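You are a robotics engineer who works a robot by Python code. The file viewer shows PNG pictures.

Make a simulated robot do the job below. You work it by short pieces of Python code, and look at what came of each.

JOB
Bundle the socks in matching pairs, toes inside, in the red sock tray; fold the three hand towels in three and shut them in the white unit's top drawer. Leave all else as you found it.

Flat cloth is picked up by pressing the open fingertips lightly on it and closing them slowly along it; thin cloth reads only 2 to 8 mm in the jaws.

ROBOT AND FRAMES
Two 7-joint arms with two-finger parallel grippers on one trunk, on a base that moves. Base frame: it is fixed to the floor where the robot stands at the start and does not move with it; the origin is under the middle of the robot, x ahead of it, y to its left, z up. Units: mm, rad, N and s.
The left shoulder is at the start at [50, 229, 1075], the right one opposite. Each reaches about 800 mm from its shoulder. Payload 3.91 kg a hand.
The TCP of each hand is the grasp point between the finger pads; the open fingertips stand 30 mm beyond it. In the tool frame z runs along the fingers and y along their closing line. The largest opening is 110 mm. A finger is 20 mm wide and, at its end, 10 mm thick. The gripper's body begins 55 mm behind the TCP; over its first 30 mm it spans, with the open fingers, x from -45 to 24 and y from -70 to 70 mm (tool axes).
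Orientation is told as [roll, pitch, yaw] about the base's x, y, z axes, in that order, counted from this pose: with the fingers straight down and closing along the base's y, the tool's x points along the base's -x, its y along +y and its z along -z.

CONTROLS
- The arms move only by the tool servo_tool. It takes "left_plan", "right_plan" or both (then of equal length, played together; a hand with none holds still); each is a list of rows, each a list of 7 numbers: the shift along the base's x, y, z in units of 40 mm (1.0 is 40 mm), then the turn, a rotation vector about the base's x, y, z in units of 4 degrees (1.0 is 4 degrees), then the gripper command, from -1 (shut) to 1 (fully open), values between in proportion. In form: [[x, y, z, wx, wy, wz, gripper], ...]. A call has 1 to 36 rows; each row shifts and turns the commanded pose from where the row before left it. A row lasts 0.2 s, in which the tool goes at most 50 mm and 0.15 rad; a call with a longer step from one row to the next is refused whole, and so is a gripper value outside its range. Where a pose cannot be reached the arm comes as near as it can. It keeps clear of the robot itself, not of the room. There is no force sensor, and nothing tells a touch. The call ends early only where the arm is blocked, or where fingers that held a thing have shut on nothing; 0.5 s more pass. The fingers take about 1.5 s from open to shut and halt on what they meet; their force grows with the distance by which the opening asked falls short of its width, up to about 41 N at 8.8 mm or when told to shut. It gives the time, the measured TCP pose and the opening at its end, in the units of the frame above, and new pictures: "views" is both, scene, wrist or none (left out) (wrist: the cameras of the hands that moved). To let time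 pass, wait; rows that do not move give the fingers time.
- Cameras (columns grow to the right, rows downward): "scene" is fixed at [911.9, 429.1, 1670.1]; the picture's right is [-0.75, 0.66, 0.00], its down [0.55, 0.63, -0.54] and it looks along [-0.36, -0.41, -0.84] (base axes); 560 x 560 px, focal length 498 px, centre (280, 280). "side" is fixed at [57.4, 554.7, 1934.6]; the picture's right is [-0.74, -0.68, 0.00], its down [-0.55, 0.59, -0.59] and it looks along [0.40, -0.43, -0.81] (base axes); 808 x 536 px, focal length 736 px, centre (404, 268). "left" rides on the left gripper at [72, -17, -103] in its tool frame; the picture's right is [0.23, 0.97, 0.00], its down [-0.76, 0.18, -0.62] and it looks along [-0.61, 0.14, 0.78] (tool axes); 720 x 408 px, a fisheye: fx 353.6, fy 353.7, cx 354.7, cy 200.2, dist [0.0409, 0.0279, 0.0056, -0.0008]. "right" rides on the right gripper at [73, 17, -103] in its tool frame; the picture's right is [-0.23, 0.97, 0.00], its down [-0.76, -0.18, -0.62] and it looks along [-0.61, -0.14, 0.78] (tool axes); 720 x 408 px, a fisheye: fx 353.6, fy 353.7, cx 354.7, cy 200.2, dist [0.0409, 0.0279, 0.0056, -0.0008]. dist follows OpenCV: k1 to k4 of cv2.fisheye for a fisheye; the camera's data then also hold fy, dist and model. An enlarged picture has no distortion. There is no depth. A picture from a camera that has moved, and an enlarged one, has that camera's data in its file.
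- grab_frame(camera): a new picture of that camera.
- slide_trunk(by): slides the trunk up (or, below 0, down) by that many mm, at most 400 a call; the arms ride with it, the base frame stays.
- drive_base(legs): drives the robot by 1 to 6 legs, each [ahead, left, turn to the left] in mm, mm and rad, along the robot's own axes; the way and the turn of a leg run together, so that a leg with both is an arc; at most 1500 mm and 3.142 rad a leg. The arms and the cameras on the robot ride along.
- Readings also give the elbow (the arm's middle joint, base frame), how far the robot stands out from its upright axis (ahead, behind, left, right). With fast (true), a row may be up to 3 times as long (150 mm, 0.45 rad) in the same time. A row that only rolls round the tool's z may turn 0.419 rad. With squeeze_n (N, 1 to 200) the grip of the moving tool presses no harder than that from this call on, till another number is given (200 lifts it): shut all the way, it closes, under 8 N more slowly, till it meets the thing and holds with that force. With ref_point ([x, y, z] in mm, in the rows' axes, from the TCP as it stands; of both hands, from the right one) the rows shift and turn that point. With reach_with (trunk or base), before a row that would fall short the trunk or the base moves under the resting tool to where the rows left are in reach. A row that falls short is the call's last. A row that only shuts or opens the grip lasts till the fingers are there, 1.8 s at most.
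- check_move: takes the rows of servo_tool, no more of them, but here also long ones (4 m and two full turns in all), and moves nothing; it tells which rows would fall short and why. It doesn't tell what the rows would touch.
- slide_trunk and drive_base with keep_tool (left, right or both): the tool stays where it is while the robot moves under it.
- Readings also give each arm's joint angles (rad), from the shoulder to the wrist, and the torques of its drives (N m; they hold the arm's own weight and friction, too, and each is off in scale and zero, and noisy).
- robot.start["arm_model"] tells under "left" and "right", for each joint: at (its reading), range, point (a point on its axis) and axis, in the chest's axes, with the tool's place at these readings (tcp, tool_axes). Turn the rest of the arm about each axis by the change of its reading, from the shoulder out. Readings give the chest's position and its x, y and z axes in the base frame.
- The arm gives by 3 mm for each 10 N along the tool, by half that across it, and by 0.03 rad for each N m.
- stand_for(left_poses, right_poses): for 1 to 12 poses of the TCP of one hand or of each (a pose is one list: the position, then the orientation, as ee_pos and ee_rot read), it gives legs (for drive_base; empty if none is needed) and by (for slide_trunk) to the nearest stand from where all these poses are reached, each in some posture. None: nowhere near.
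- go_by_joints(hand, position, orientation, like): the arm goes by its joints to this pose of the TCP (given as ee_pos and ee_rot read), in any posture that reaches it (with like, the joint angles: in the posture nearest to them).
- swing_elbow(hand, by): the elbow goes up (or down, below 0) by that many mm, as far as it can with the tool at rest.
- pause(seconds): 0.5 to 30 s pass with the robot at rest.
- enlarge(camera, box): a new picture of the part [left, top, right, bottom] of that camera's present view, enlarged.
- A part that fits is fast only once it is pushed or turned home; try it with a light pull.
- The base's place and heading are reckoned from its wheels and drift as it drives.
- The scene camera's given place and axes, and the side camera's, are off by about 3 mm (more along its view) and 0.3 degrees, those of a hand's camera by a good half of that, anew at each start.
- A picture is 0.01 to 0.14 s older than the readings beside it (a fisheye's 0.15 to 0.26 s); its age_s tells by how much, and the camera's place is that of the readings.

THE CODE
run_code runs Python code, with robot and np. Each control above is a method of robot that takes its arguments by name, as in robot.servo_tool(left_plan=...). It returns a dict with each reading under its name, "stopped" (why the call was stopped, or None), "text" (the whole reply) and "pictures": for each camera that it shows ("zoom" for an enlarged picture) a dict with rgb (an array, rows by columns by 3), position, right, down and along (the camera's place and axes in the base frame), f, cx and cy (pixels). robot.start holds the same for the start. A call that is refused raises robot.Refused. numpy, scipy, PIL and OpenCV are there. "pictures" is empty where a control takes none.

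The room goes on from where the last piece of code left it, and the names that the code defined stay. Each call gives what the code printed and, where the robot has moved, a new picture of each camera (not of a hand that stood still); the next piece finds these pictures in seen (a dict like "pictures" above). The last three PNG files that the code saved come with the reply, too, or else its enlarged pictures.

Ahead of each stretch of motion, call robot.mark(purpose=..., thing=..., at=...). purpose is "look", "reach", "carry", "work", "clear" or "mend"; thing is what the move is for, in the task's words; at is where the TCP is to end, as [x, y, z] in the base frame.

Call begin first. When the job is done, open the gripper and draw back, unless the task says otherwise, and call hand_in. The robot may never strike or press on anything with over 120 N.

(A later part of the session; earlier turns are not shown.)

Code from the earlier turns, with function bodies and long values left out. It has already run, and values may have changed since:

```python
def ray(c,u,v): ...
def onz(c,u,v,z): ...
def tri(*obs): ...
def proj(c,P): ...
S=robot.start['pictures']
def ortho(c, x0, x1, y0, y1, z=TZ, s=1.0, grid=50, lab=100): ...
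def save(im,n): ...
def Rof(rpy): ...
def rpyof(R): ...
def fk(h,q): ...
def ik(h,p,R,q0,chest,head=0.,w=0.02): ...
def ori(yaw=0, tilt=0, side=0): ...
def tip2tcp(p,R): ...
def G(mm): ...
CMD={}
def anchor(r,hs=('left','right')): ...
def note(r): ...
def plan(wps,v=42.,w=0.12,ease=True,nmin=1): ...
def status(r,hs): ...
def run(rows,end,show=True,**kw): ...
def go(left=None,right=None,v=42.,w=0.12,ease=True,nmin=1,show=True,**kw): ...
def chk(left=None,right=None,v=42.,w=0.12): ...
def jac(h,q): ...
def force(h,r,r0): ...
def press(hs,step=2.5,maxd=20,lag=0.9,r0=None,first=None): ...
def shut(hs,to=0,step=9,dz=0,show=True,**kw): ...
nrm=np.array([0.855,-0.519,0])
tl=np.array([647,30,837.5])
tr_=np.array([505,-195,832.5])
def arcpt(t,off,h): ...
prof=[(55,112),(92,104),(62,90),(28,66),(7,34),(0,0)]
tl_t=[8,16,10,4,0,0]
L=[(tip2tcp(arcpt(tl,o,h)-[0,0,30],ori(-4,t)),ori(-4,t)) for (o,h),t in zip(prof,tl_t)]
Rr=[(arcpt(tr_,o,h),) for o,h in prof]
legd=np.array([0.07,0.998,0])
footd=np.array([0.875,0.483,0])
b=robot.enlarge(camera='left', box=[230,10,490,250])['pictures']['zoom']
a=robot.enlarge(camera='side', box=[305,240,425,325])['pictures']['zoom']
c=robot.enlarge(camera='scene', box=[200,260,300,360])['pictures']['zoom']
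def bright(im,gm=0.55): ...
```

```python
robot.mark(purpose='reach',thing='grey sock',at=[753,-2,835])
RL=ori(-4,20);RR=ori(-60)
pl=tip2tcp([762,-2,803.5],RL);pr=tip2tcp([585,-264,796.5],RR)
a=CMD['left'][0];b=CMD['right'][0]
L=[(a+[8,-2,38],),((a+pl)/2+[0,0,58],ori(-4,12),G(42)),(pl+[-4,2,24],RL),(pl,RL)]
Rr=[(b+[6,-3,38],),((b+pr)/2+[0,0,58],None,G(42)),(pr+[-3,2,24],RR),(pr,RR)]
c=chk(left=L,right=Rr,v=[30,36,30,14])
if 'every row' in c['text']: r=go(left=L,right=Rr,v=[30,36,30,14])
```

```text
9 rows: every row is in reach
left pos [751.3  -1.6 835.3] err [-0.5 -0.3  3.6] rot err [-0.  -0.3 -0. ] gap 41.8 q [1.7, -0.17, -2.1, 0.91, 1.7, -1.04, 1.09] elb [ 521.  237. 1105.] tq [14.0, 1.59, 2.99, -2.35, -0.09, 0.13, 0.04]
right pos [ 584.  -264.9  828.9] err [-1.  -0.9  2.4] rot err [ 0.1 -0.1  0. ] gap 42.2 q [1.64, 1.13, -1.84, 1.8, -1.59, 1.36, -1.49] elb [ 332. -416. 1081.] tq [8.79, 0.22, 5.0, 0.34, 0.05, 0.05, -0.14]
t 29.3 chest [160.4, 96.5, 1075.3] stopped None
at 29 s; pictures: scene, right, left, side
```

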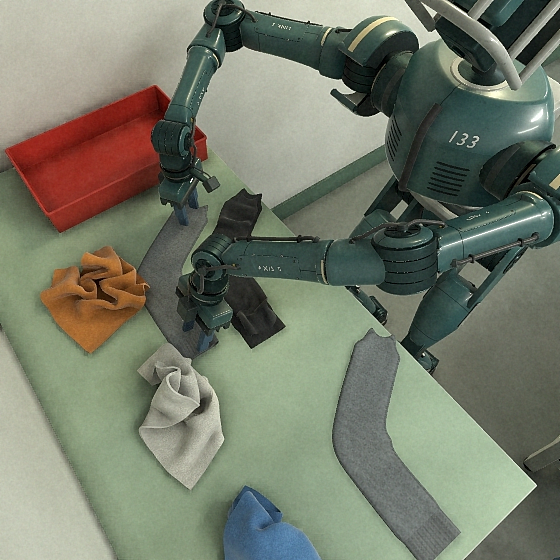

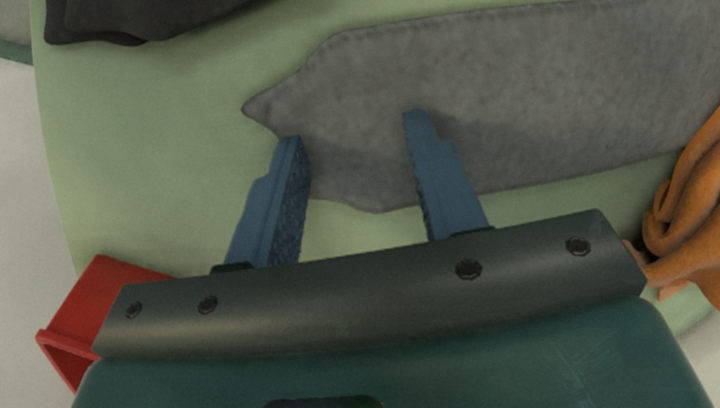

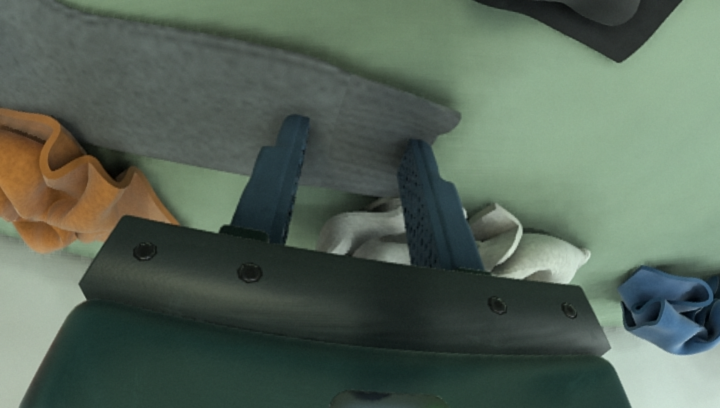

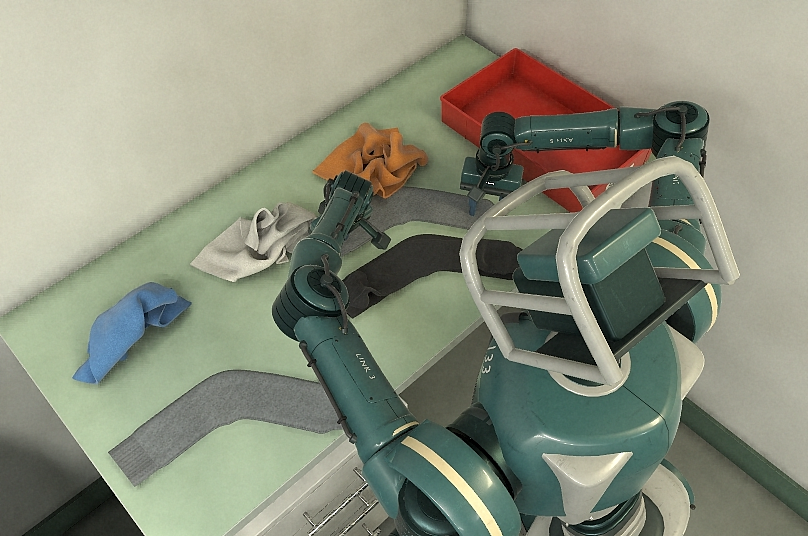

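```python
save(ortho(seen['side'],430,880,120,580,z=805,s=2),'a')
a=CMD['left'][0];b=CMD['right'][0]
r=go(left=[(a-legd*10,None,G(0)),(a-legd*10,None,G(0))],right=[(b+footd*10,None,G(0)),(b+footd*10,None,G(0))],v=2,ease=False)
```

```text
left pos [750.6 -11.9 835.2] err [-0.5 -0.6  3.5] rot err [ 0.1 -0.4  0. ] gap 3.2 q [1.69, -0.2, -2.1, 0.87, 1.7, -1.06, 1.09] elb [ 518.  227. 1101.] tq [13.55, 0.64, 2.96, -1.9, 0.17, 0.14, 0.05]
right pos [ 593.2 -259.1  829. ] err [-0.5  0.1  2.5] rot err [-0.  -0.2  0.2] gap 3.0 q [1.64, 1.1, -1.84, 1.77, -1.58, 1.36, -1.49] elb [ 341. -411. 1081.] tq [9.56, 1.22, 5.26, 0.53, -0.12, 0.09, -0.08]
t 31.4 chest [160.5, 96.6, 1075.1] stopped None
at 31 s; pictures: scene, right, left, side, a.png
```

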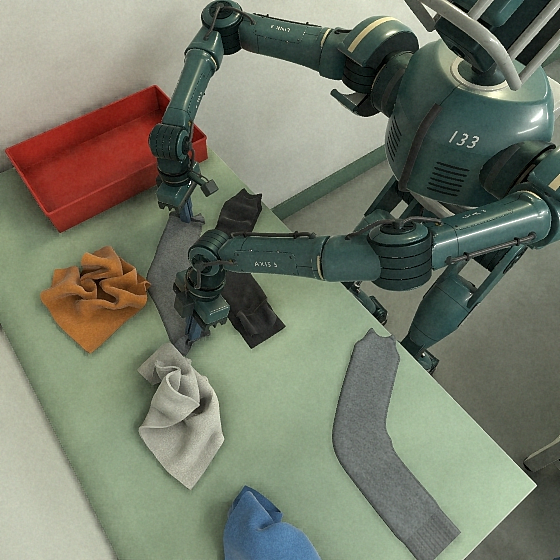

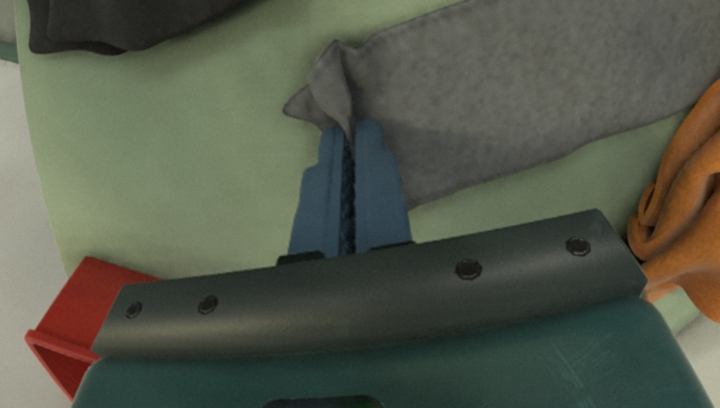

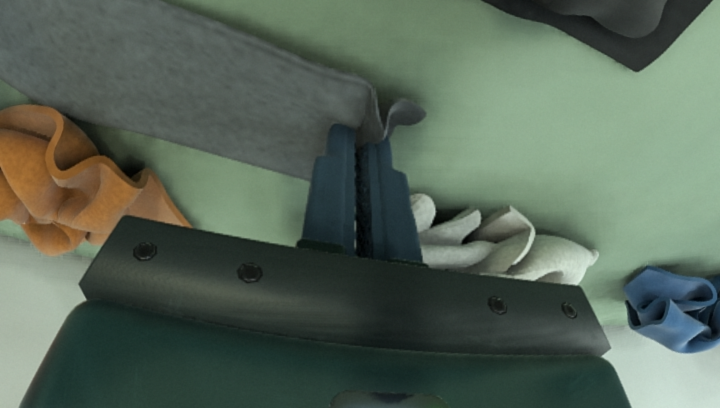

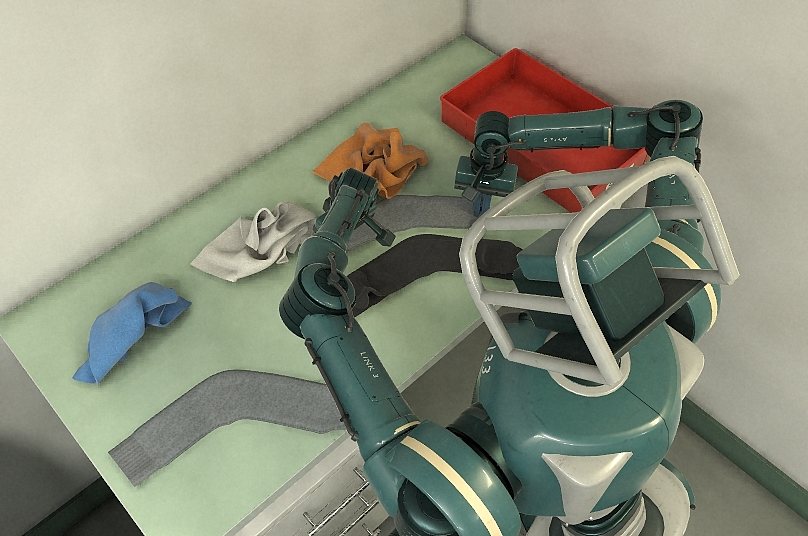

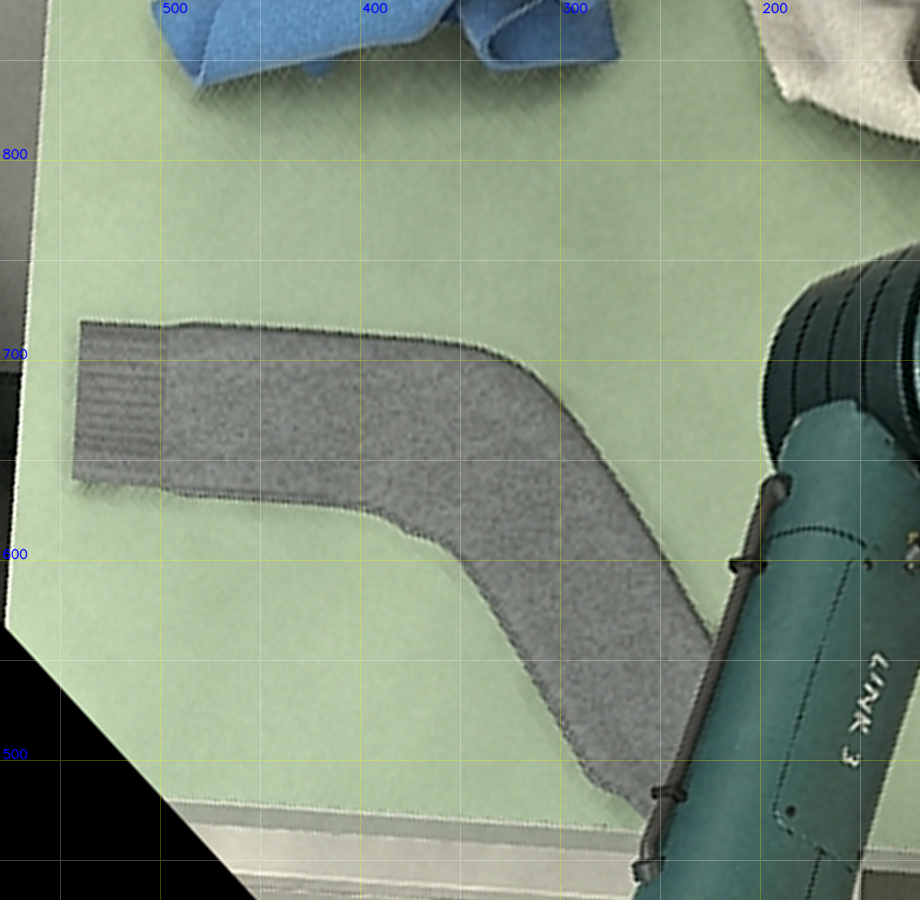

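```python
tl=np.array([680,490,837.5]);tr_=np.array([526,251,832.5])
prof=[(100,128),(99,103),(66,88),(30,65),(8,34),(0,0)]
tl_t=[16,16,10,4,0,0]
a=CMD['left'][0];b=CMD['right'][0]
L=[(a+[-18,12,80],),(np.array([738,150,975.]),ori(-4,16))]+[(tip2tcp(arcpt(tl,o,h)-[0,0,30],ori(-4,t)),ori(-4,t)) for (o,h),t in zip(prof,tl_t)]
Rr=[(b+[-14,16,80],),(np.array([590,-90,972.]),)]+[(arcpt(tr_,o,h),) for o,h in prof]
vv=[30,38,36,20,22,22,22,20]
c=chk(left=L,right=Rr,v=vv)
robot.mark(purpose='carry',thing='grey sock',at=tl.tolist())
if 'every row' in c['text']: r=go(left=L,right=Rr,v=vv)
```

```text
25 rows: every row is in reach
left pos [678.9 489.8 839.3] err [-1.1 -0.2  1.8] rot err [-0.2 -0.5 -0.2] gap 3.2 q [1.84, 1.06, -2.12, 1.43, 1.75, -1.28, 0.29] elb [ 401.  575. 1111.] tq [10.48, -2.52, 4.59, -1.48, 0.09, 0.04, 0.0]
right pos [524.6 250.5 833.3] err [-1.4 -0.5  0.8] rot err [ 0.3 -0.2  0.1] gap 3.0 q [1.64, -0.3, -1.82, 1.32, -1.44, 1.32, -0.56] elb [ 494.  -42. 1092.] tq [12.62, 2.3, 6.12, 0.13, -0.1, 0.04, -0.05]
t 36.8 chest [160.9, 96.0, 1075.7] stopped None
at 37 s; pictures: scene, right, left, side
```

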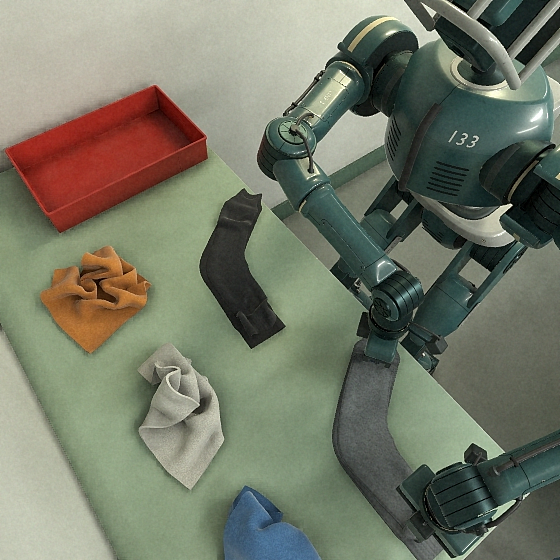

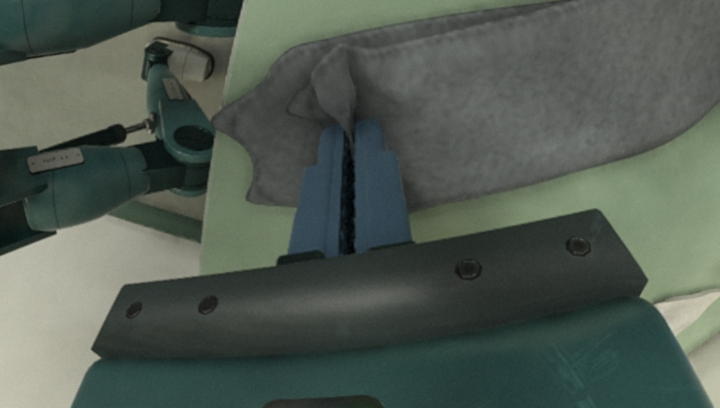

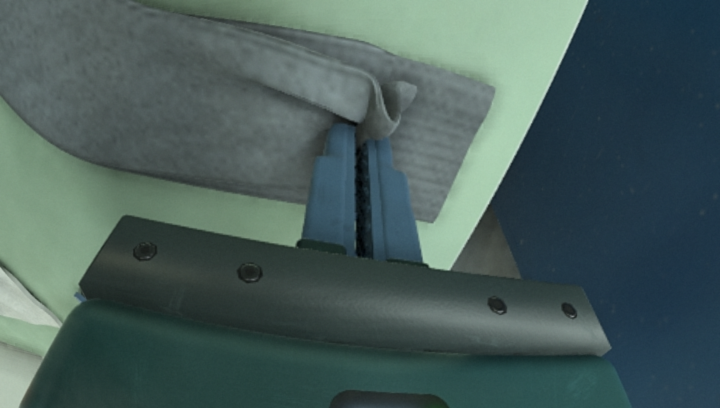

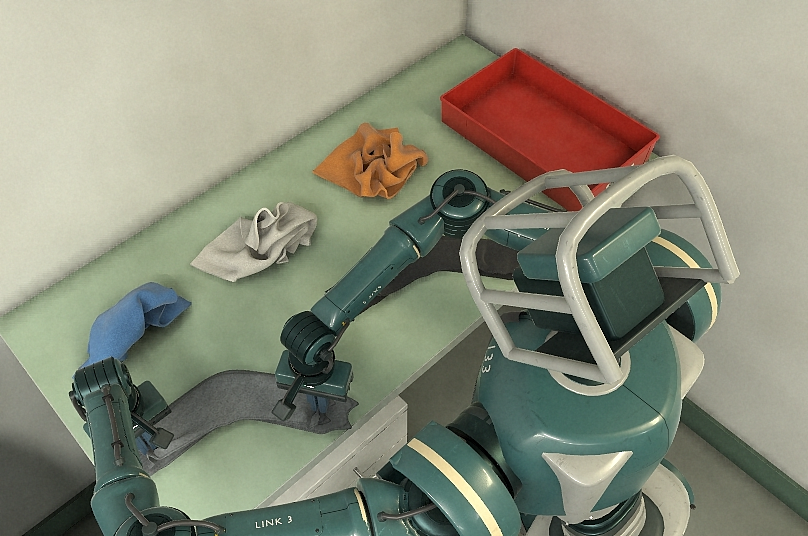

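```python
zb=robot.enlarge(camera='scene', box=[160,180,340,360])['pictures']['zoom']
zb['rgb']=bright(zb['rgb']);save(ortho(zb,400,750,-270,130,z=806,s=2.2),'a')
robot.mark(purpose='clear',thing='grey sock',at=[682,514,836])
a=CMD['left'][0];b=CMD['right'][0]
r=go(left=[(a+legd*5+[0,0,-2],None,G(6)),(a+legd*25+[0,0,-3.5],None,G(46))],right=[(b-footd*3+[0,0,-3.],None,G(6)),(b-footd*22+[0,0,-3.],None,G(46))],v=5,ease=False)
```

```text
left pos [681.1 513.5 836. ] err [-0.6 -1.5  2. ] rot err [-0.4 -0.4 -0. ] gap 45.8 q [1.82, 1.08, -2.11, 1.37, 1.76, -1.28, 0.22] elb [ 397.  578. 1106.] tq [10.54, -1.37, 4.21, -1.89, -0.28, -0.08, 0.02]
right pos [505.8 240.2 831.3] err [-0.9 -0.2  1.8] rot err [-0.  -0.2  0.1] gap 46.0 q [1.66, -0.27, -1.82, 1.42, -1.45, 1.31, -0.49] elb [ 496.  -51. 1096.] tq [10.99, 1.88, 5.43, -0.46, 0.03, 0.1, -0.12]
t 39.1 chest [160.7, 96.0, 1075.6] stopped None
at 39 s; pictures: scene, right, left, side, a.png
```

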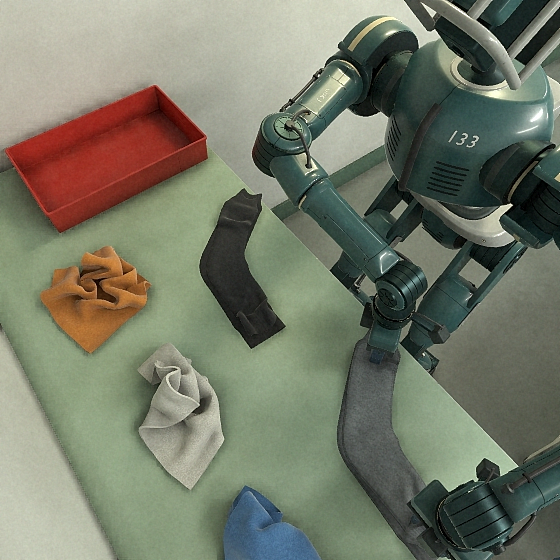

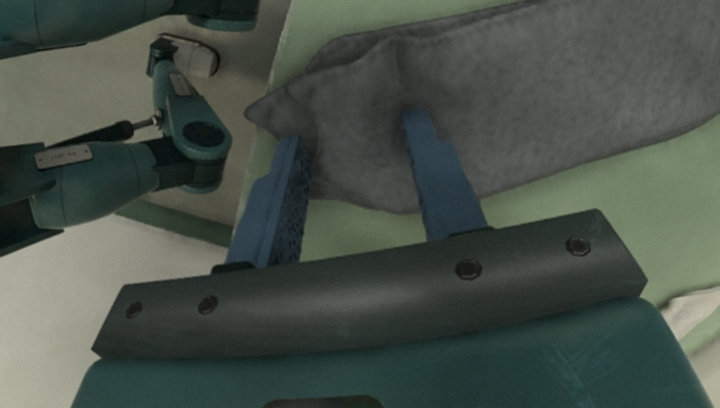

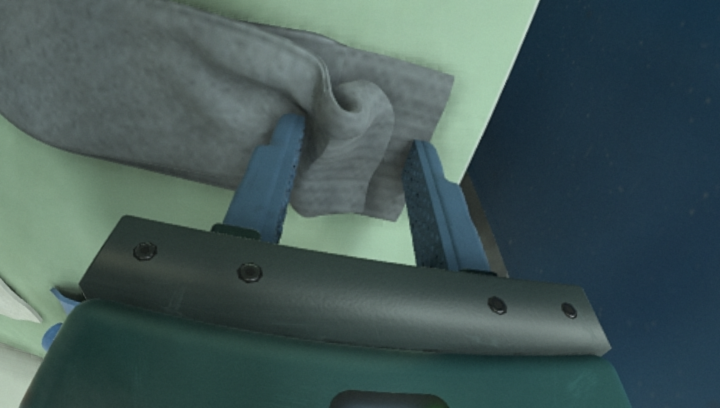

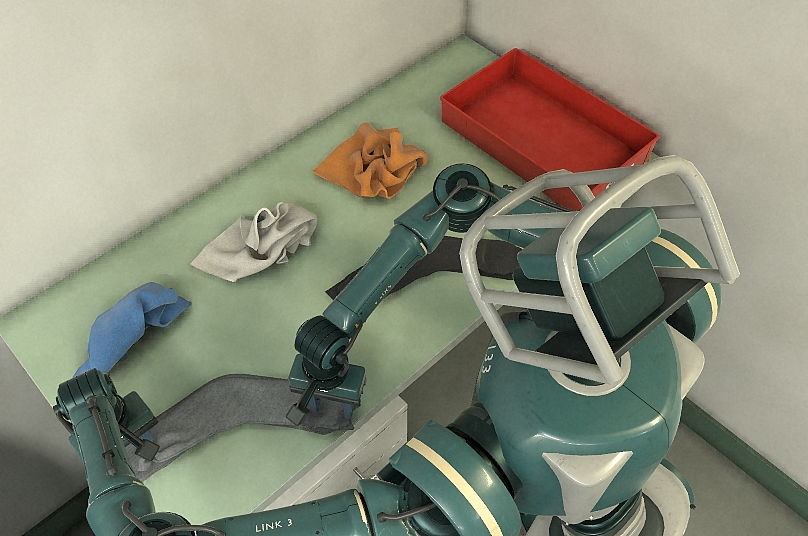

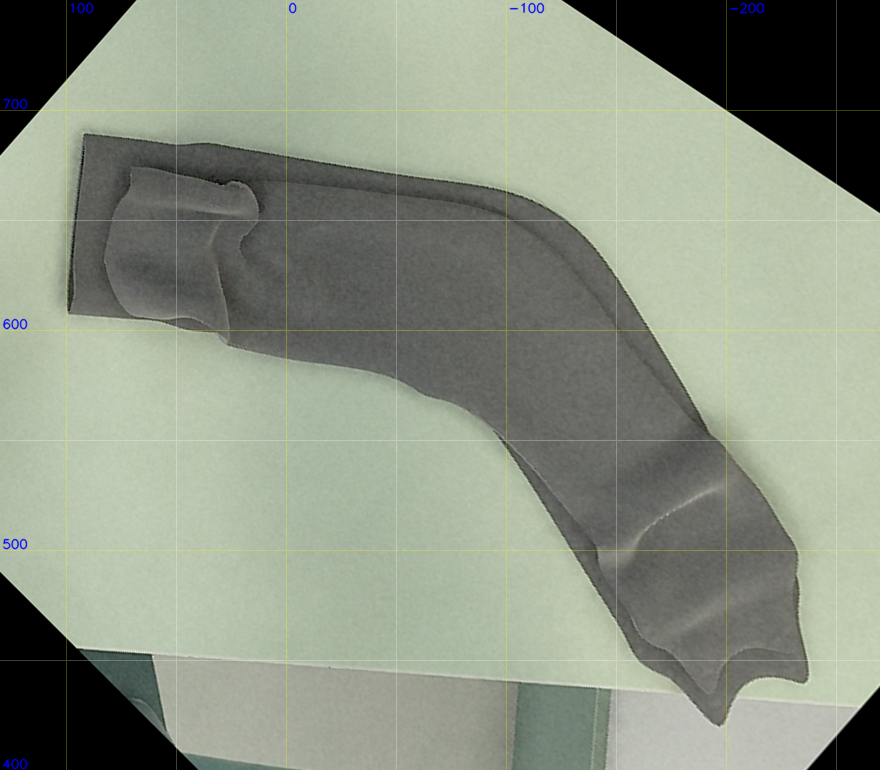

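```python
robot.mark(purpose='reach',thing='toes of the black pair',at=[465,-214,828])
RA=ori(-61)
a=CMD['left'][0];b=CMD['right'][0]
pl=np.array([511,245,858.]);pr=np.array([465,-214,828.])
L=[(a+[-4,-2,40],),(np.array([640,440,905.]),ori(-22),G(42)),(pl+[12,22,25],RA),(pl,RA)]
Rr=[(b+[0,-12,42],),(np.array([485,20,910.]),None,G(42)),(pr+[0,14,40],RA),(pr,RA)]
vv=[30,42,42,16]
c=chk(left=L,right=Rr,v=vv)
if 'every row' in c['text']: r=go(left=L,right=Rr,v=vv)
```

```text
17 rows: every row is in reach
left pos [509.7 244.8 858.2] err [-1.3 -0.2  0.2] rot err [-0.2  0.   0.1] gap 42.8 q [1.91, 0.82, -2.05, 2.26, 1.61, -1.25, 0.37] elb [ 450.  525. 1141.] tq [10.07, -0.36, 4.66, -0.61, -0.08, 0.08, 0.05]
right pos [ 464.  -214.1  831.2] err [-1.  -0.1  3.2] rot err [-0.  -0.5  0.2] gap 43.0 q [1.74, 1.34, -1.97, 2.32, -1.71, 1.37, -1.15] elb [ 271. -437. 1083.] tq [5.45, 0.51, 3.55, 0.91, -0.15, 0.12, -0.08]
t 43.1 chest [160.8, 96.5, 1075.3] stopped None
at 43 s; pictures: scene, right, left, side
```

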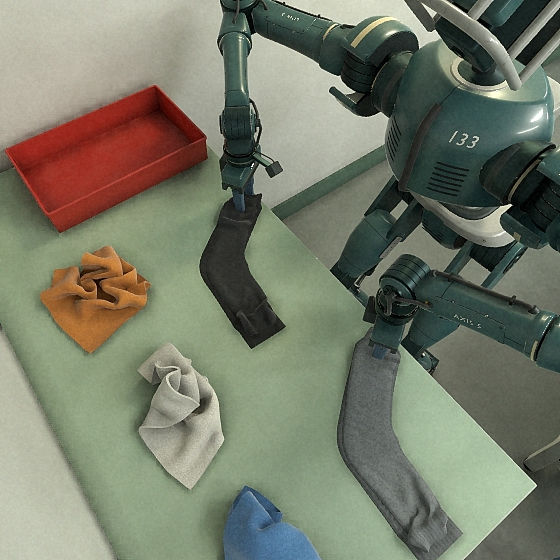

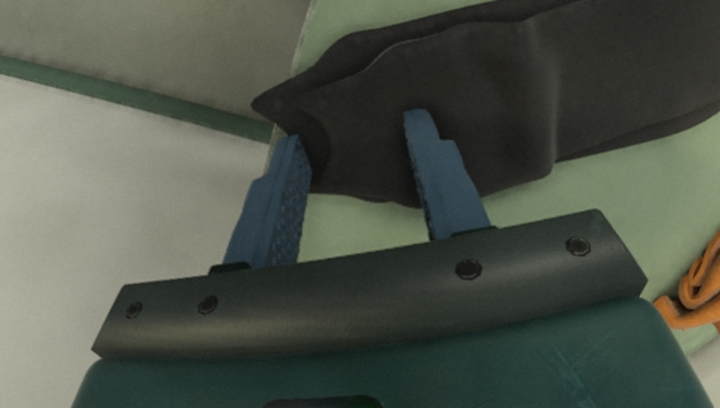

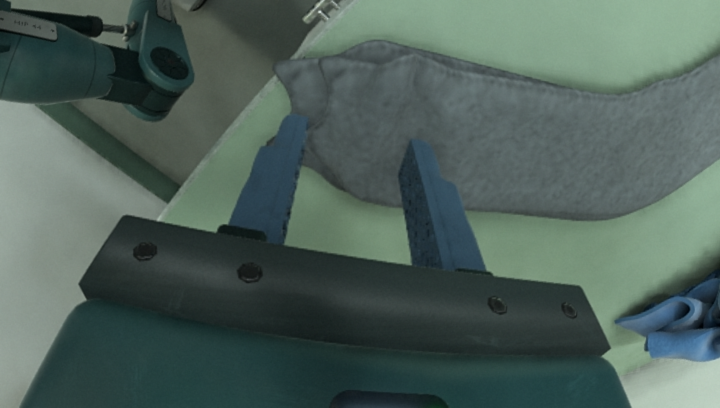

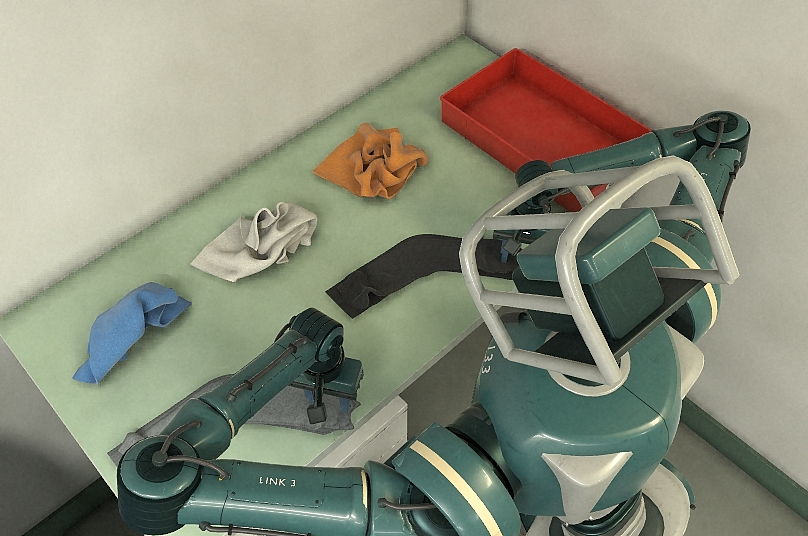

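```python
b=CMD['right'][0]
r=go(right=[(b+footd*12,None,G(0)),(None,None,G(0))],v=2.2,ease=False)
z=robot.enlarge(camera='right', box=[220,0,500,240])['pictures']['zoom'];save(bright(z['rgb']),'a')
save(ortho(seen['left'],430,750,150,470,z=807,s=2.5),'b')
```

```text
right pos [ 474.7 -208.7  831.2] err [-0.8 -0.5  3.2] rot err [ 0.1 -0.3  0.1] gap 6.2 q [1.77, 1.29, -2.01, 2.28, -1.69, 1.35, -1.14] elb [ 285. -433. 1088.] tq [5.39, -0.22, 3.28, 0.53, -0.14, -0.01, -0.11]
t 49.4 chest [160.8, 96.5, 1075.3] stopped None
at 49 s; pictures: scene, right, side, a.png, b.png
```

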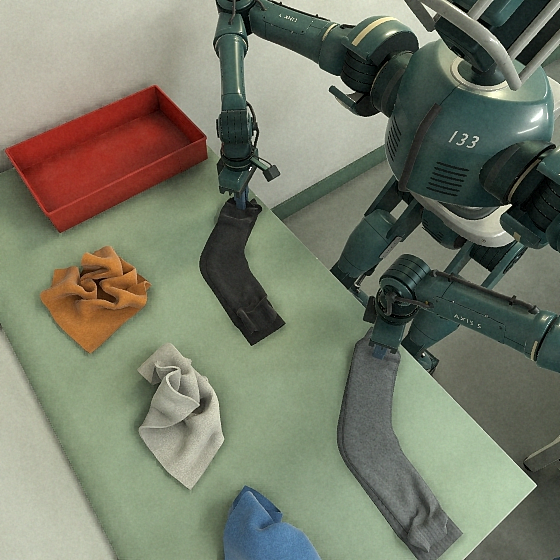

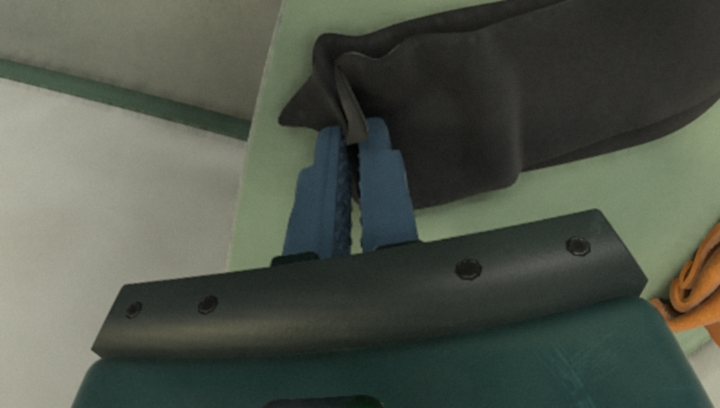

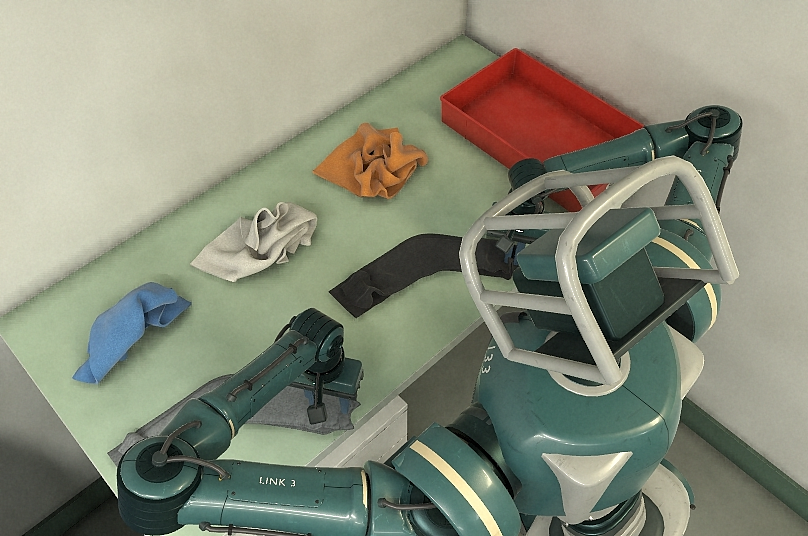

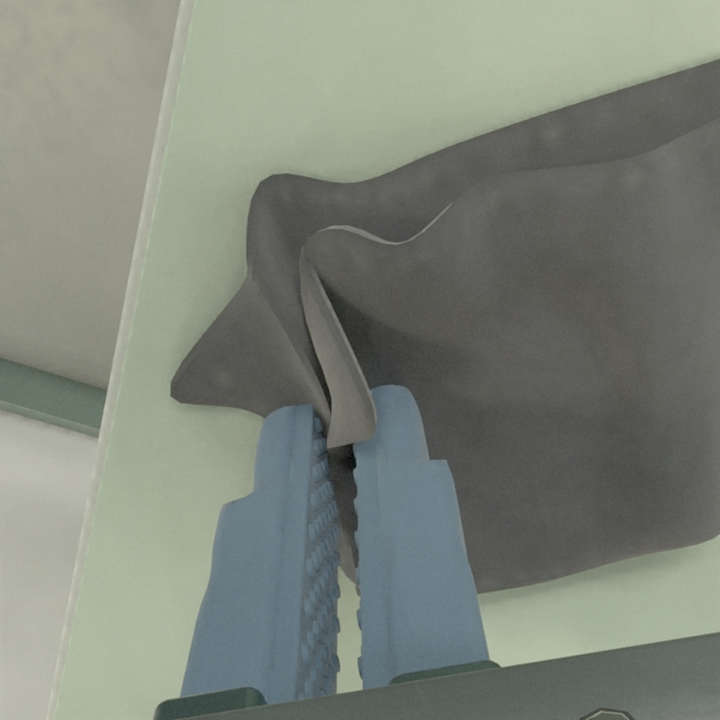

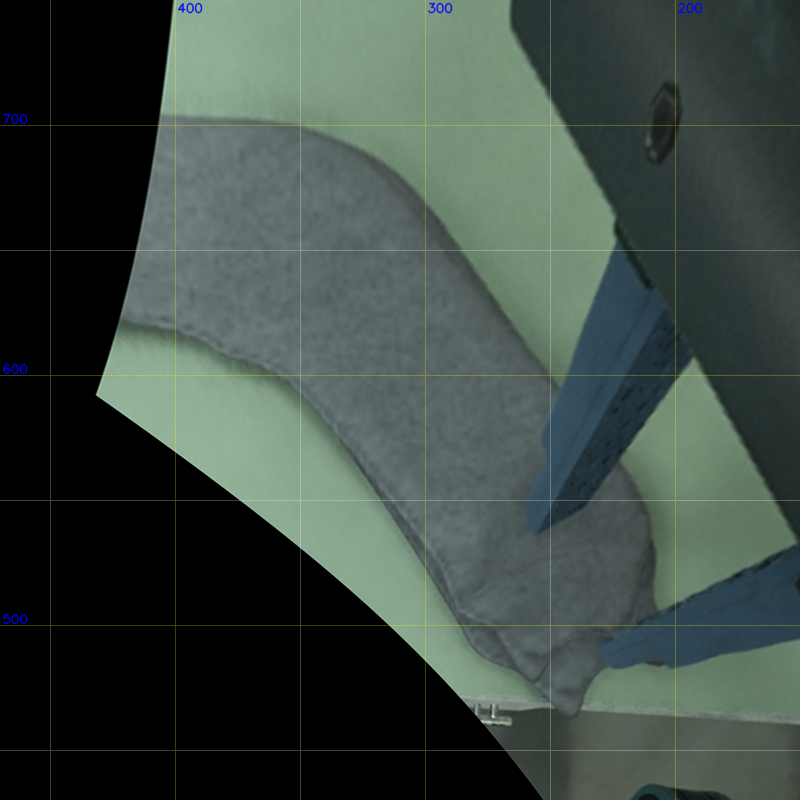

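```python
def tipof(h): return CMD[h][0]+30*CMD[h][1][:,2]
def arc(h,u,prof,yaw,z0,tilt=0,t0=None):
    t0=tipof(h) if t0 is None else np.array(t0,float);o=[]
    for s,hh,sd in prof:
        R=ori(yaw,tilt,sd);p=np.array([t0[0]+u[0]*s,t0[1]+u[1]*s,z0+hh]);o.append((tip2tcp(p,R),R))
    return o
ub=np.array([0.845,0.535,0])
W=arc('right',ub,[(8,26,0),(28,44,-6),(54,48,-16),(78,36,-27),(92,19,-35)],-59,798)
c=chk(right=W,v=18)
robot.mark(purpose='work',thing='black pair',at=W[-1][0].tolist())
if 'every row' in c['text']:
    r=go(right=W,v=18)
    z=robot.enlarge(camera='right', box=[170,0,550,260])['pictures']['zoom'];save(bright(z['rgb']),'a')
    z=robot.enlarge(camera='scene', box=[180,190,300,310])['pictures']['zoom'];save(bright(z['rgb']),'b')
```

```text
10 rows: every row is in reach
right pos [ 566.9 -150.1  841.9] err [-1.1  0.   0.3] rot err [ 0.2 -0.1 -0. ] gap 4.6 q [1.69, 0.55, -2.0, 1.52, -1.25, 1.79, -1.26] elb [ 462. -297. 1101.] tq [14.55, 1.44, 5.61, -0.12, 0.03, 0.5, -0.04]
t 51.9 chest [161.1, 96.3, 1076.0] stopped None
at 52 s; pictures: scene, right, side, a.png, b.png
```

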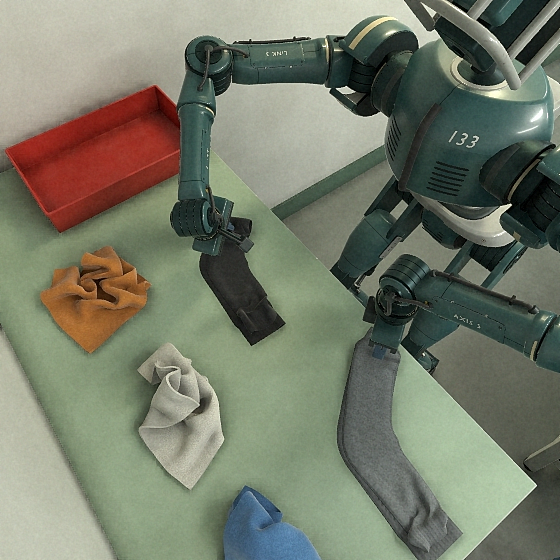

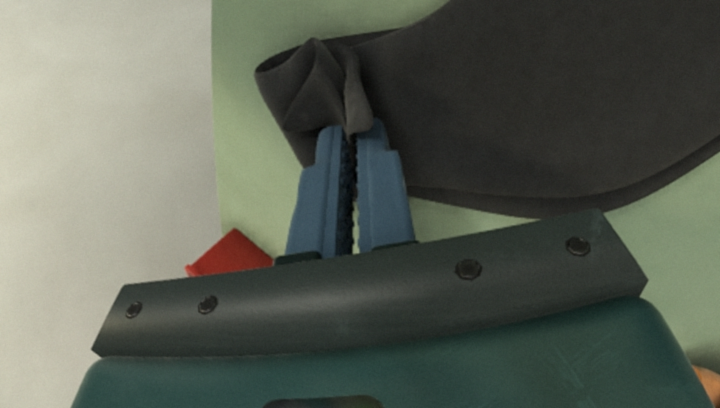

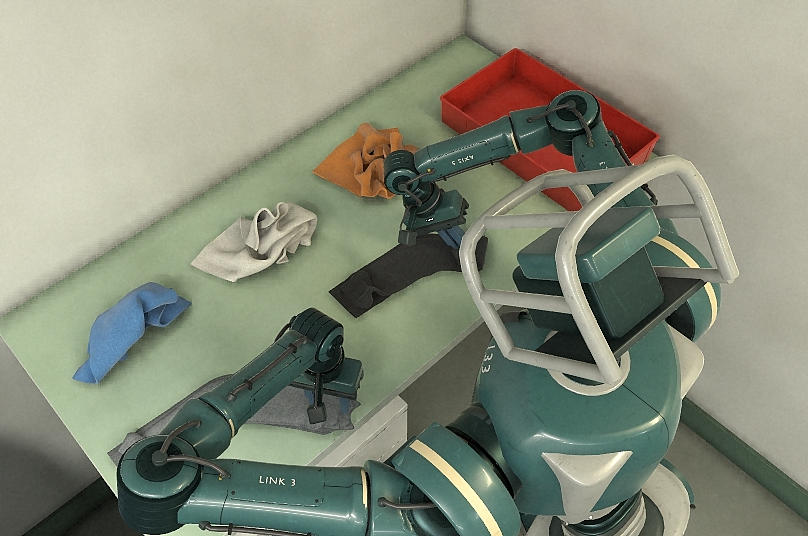

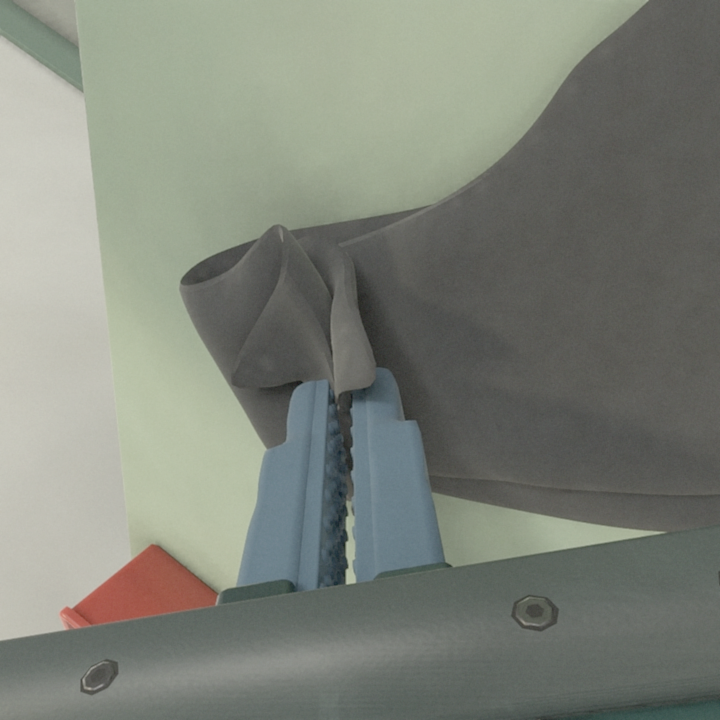

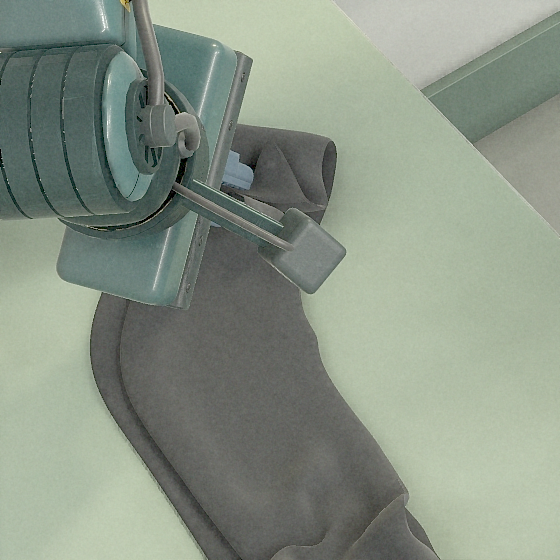

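```python
robot.mark(purpose='clear',thing='black pair',at=[512,-184,880])
W=arc('right',ub,[(6,16,-35),(12,19,-35),(34,24,-35),(30,62,-22),(-35,66,5)],-59,798)
W=[(p,R,g) for (p,R),g in zip(W,[G(0),G(24),G(24),G(36),G(36)])]
r=go(right=W,v=[6,3,14,30,30])
z=robot.enlarge(camera='right', box=[170,0,550,260])['pictures']['zoom'];save(bright(z['rgb']),'a')
z=robot.enlarge(camera='scene', box=[180,190,300,310])['pictures']['zoom'];save(bright(z['rgb']),'b')
```

```text
right pos [ 520.5 -179.2  894.7] err [-0.9 -0.1  0.8] rot err [-0.  -0.1 -0. ] gap 36.8 q [1.85, 1.17, -1.86, 2.2, -1.54, 1.4, -1.15] elb [ 317. -420. 1109.] tq [9.62, 0.09, 6.04, 0.26, 0.02, 0.03, -0.06]
t 55.3 chest [161.3, 96.4, 1076.0] stopped None
at 55 s; pictures: scene, right, side, a.png, b.png
```

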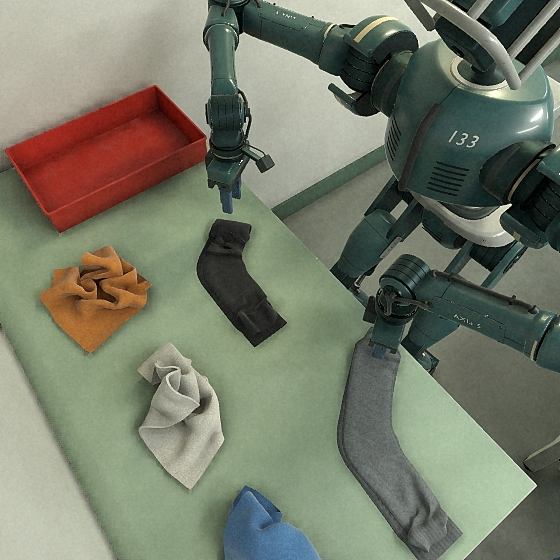

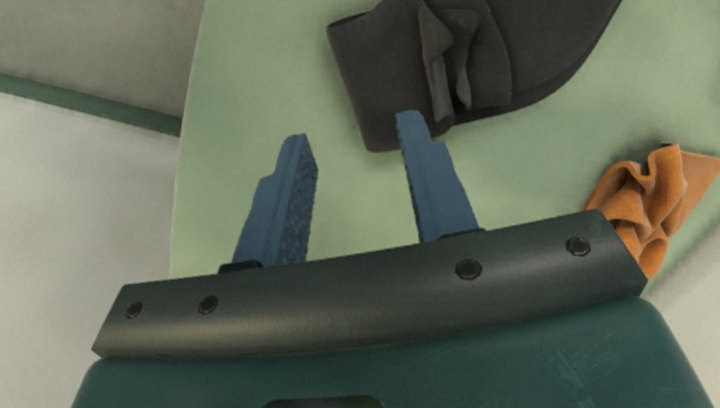

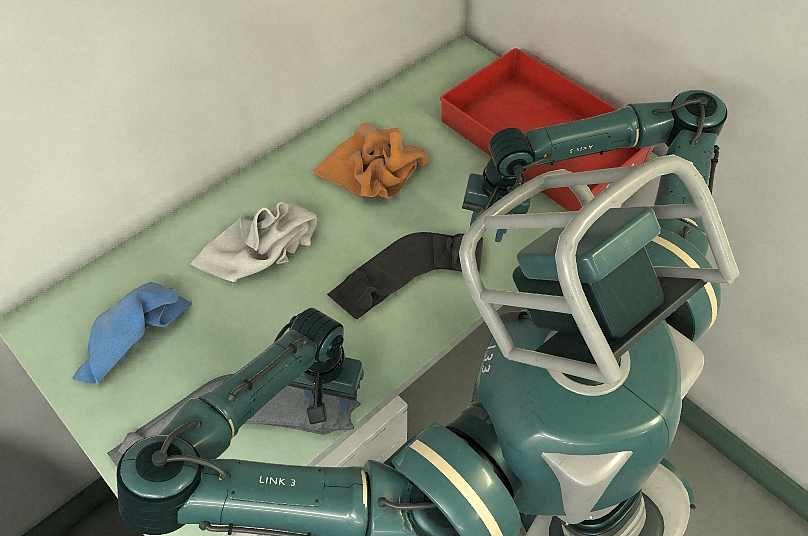

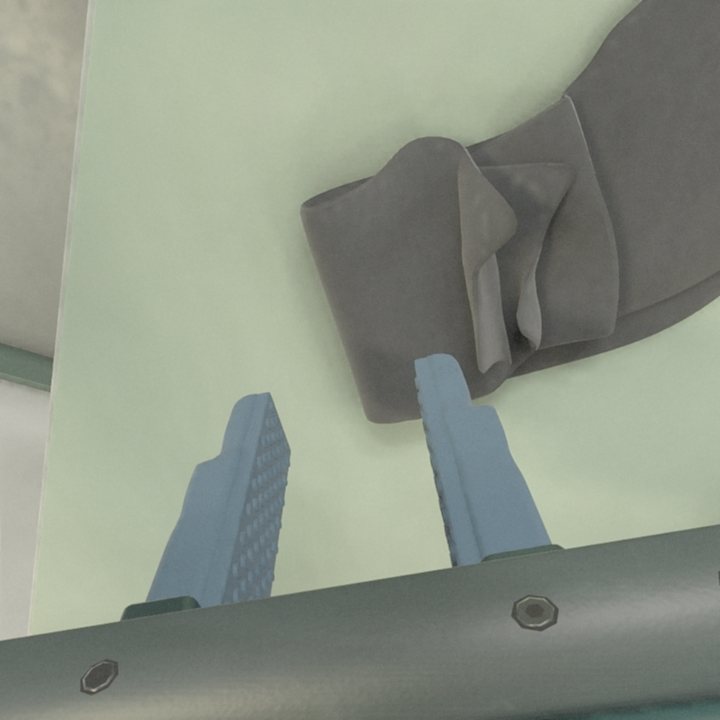

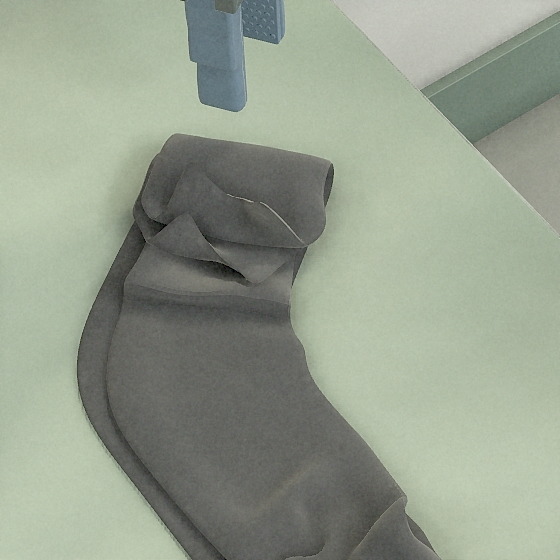

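```python
def zoomat(cam,P,rad):
    c=seen[cam] if cam in seen else S[cam]
    if cam in('scene','side'): c=S[cam]
    P=np.array(P,float);uv=proj(c,P);d=np.linalg.norm(P-c['position']);k=c['f']*rad/d
    H,W_=c['rgb'].shape[:2];ax=1.5 if cam=='side' else 1
    box=[max(0,uv[0]-k*ax),max(0,uv[1]-k),min(W_,uv[0]+k*ax),min(H,uv[1]+k)]
    return robot.enlarge(camera=cam,box=[int(x) for x in box])['pictures']['zoom']
def omap(c,cx,cy,rx,ry,z,s=2.5,br=1.0,grid=25,lab=50):
    c=dict(c);c['rgb']=bright(c['rgb'],br);return ortho(c,cx-rx,cx+rx,cy-ry,cy+ry,z=z,s=s,grid=grid,lab=lab)
z=zoomat('scene',[600,-50,805],200)
save(omap(z,600,-50,130,180,808,br=.55),'a')
save(omap(seen['right'],600,-80,130,150,804,br=.55),'b')
```

```text
at 55 s; pictures: a.png, b.png
```

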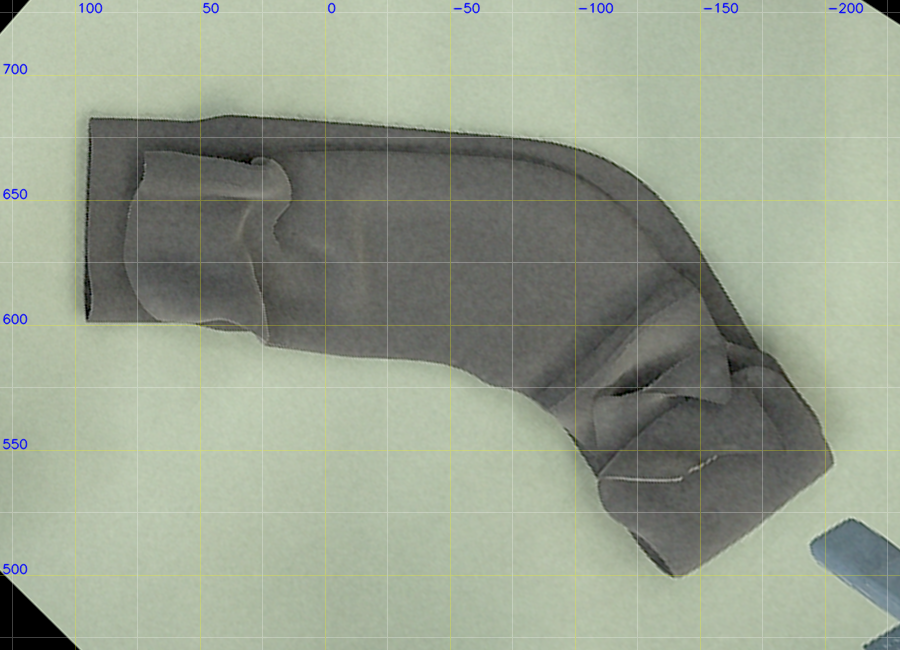

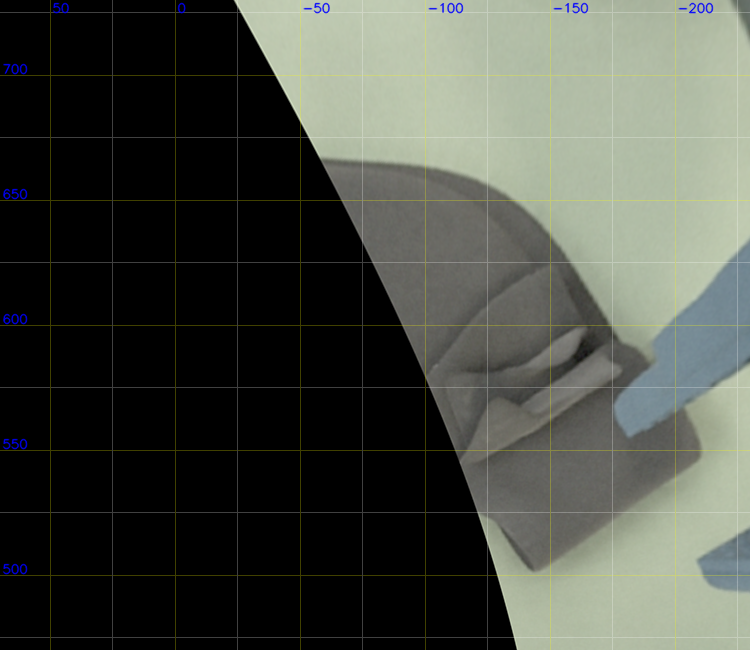

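```python
ub=np.array([0.826,0.563,0]);ug=np.array([0.84,0.543,0])
RB=ori(-56,0,8);RG=ori(-57,0,5)
pr=tip2tcp(np.array([524,-177,799.5])+ub*13,RB);pl=tip2tcp(np.array([487,229,802.])+ug*17,RG)
robot.mark(purpose='reach',thing='folded end of the black pair, toes of the grey pair',at=pr.tolist())
r=go(left=[(pl+[0,0,14],RG,G(38)),(pl,)],right=[(pr+[-2,-1,26],RB,G(35)),(pr,)],v=[26,14])
```

```text
left pos [497.9 236.4 833.5] err [-1.2 -0.4  1.6] rot err [-0.2 -0.   0.2] gap 36.8 q [1.88, 0.74, -2.11, 2.31, 1.44, -1.22, 0.62] elb [ 467.  505. 1139.] tq [9.39, -0.33, 3.72, -0.07, 0.02, 0.13, 0.03]
right pos [ 530.3 -172.5  831.8] err [-1.  -0.5  2.6] rot err [ 0.1 -0.5  0.2] gap 36.8 q [1.75, 1.14, -1.98, 2.18, -1.71, 1.19, -1.18] elb [ 327. -417. 1094.] tq [7.29, 0.24, 4.21, 0.56, -0.18, -0.07, -0.18]
t 56.7 chest [160.7, 96.5, 1075.5] stopped None
at 57 s; pictures: scene, right, left, side
```

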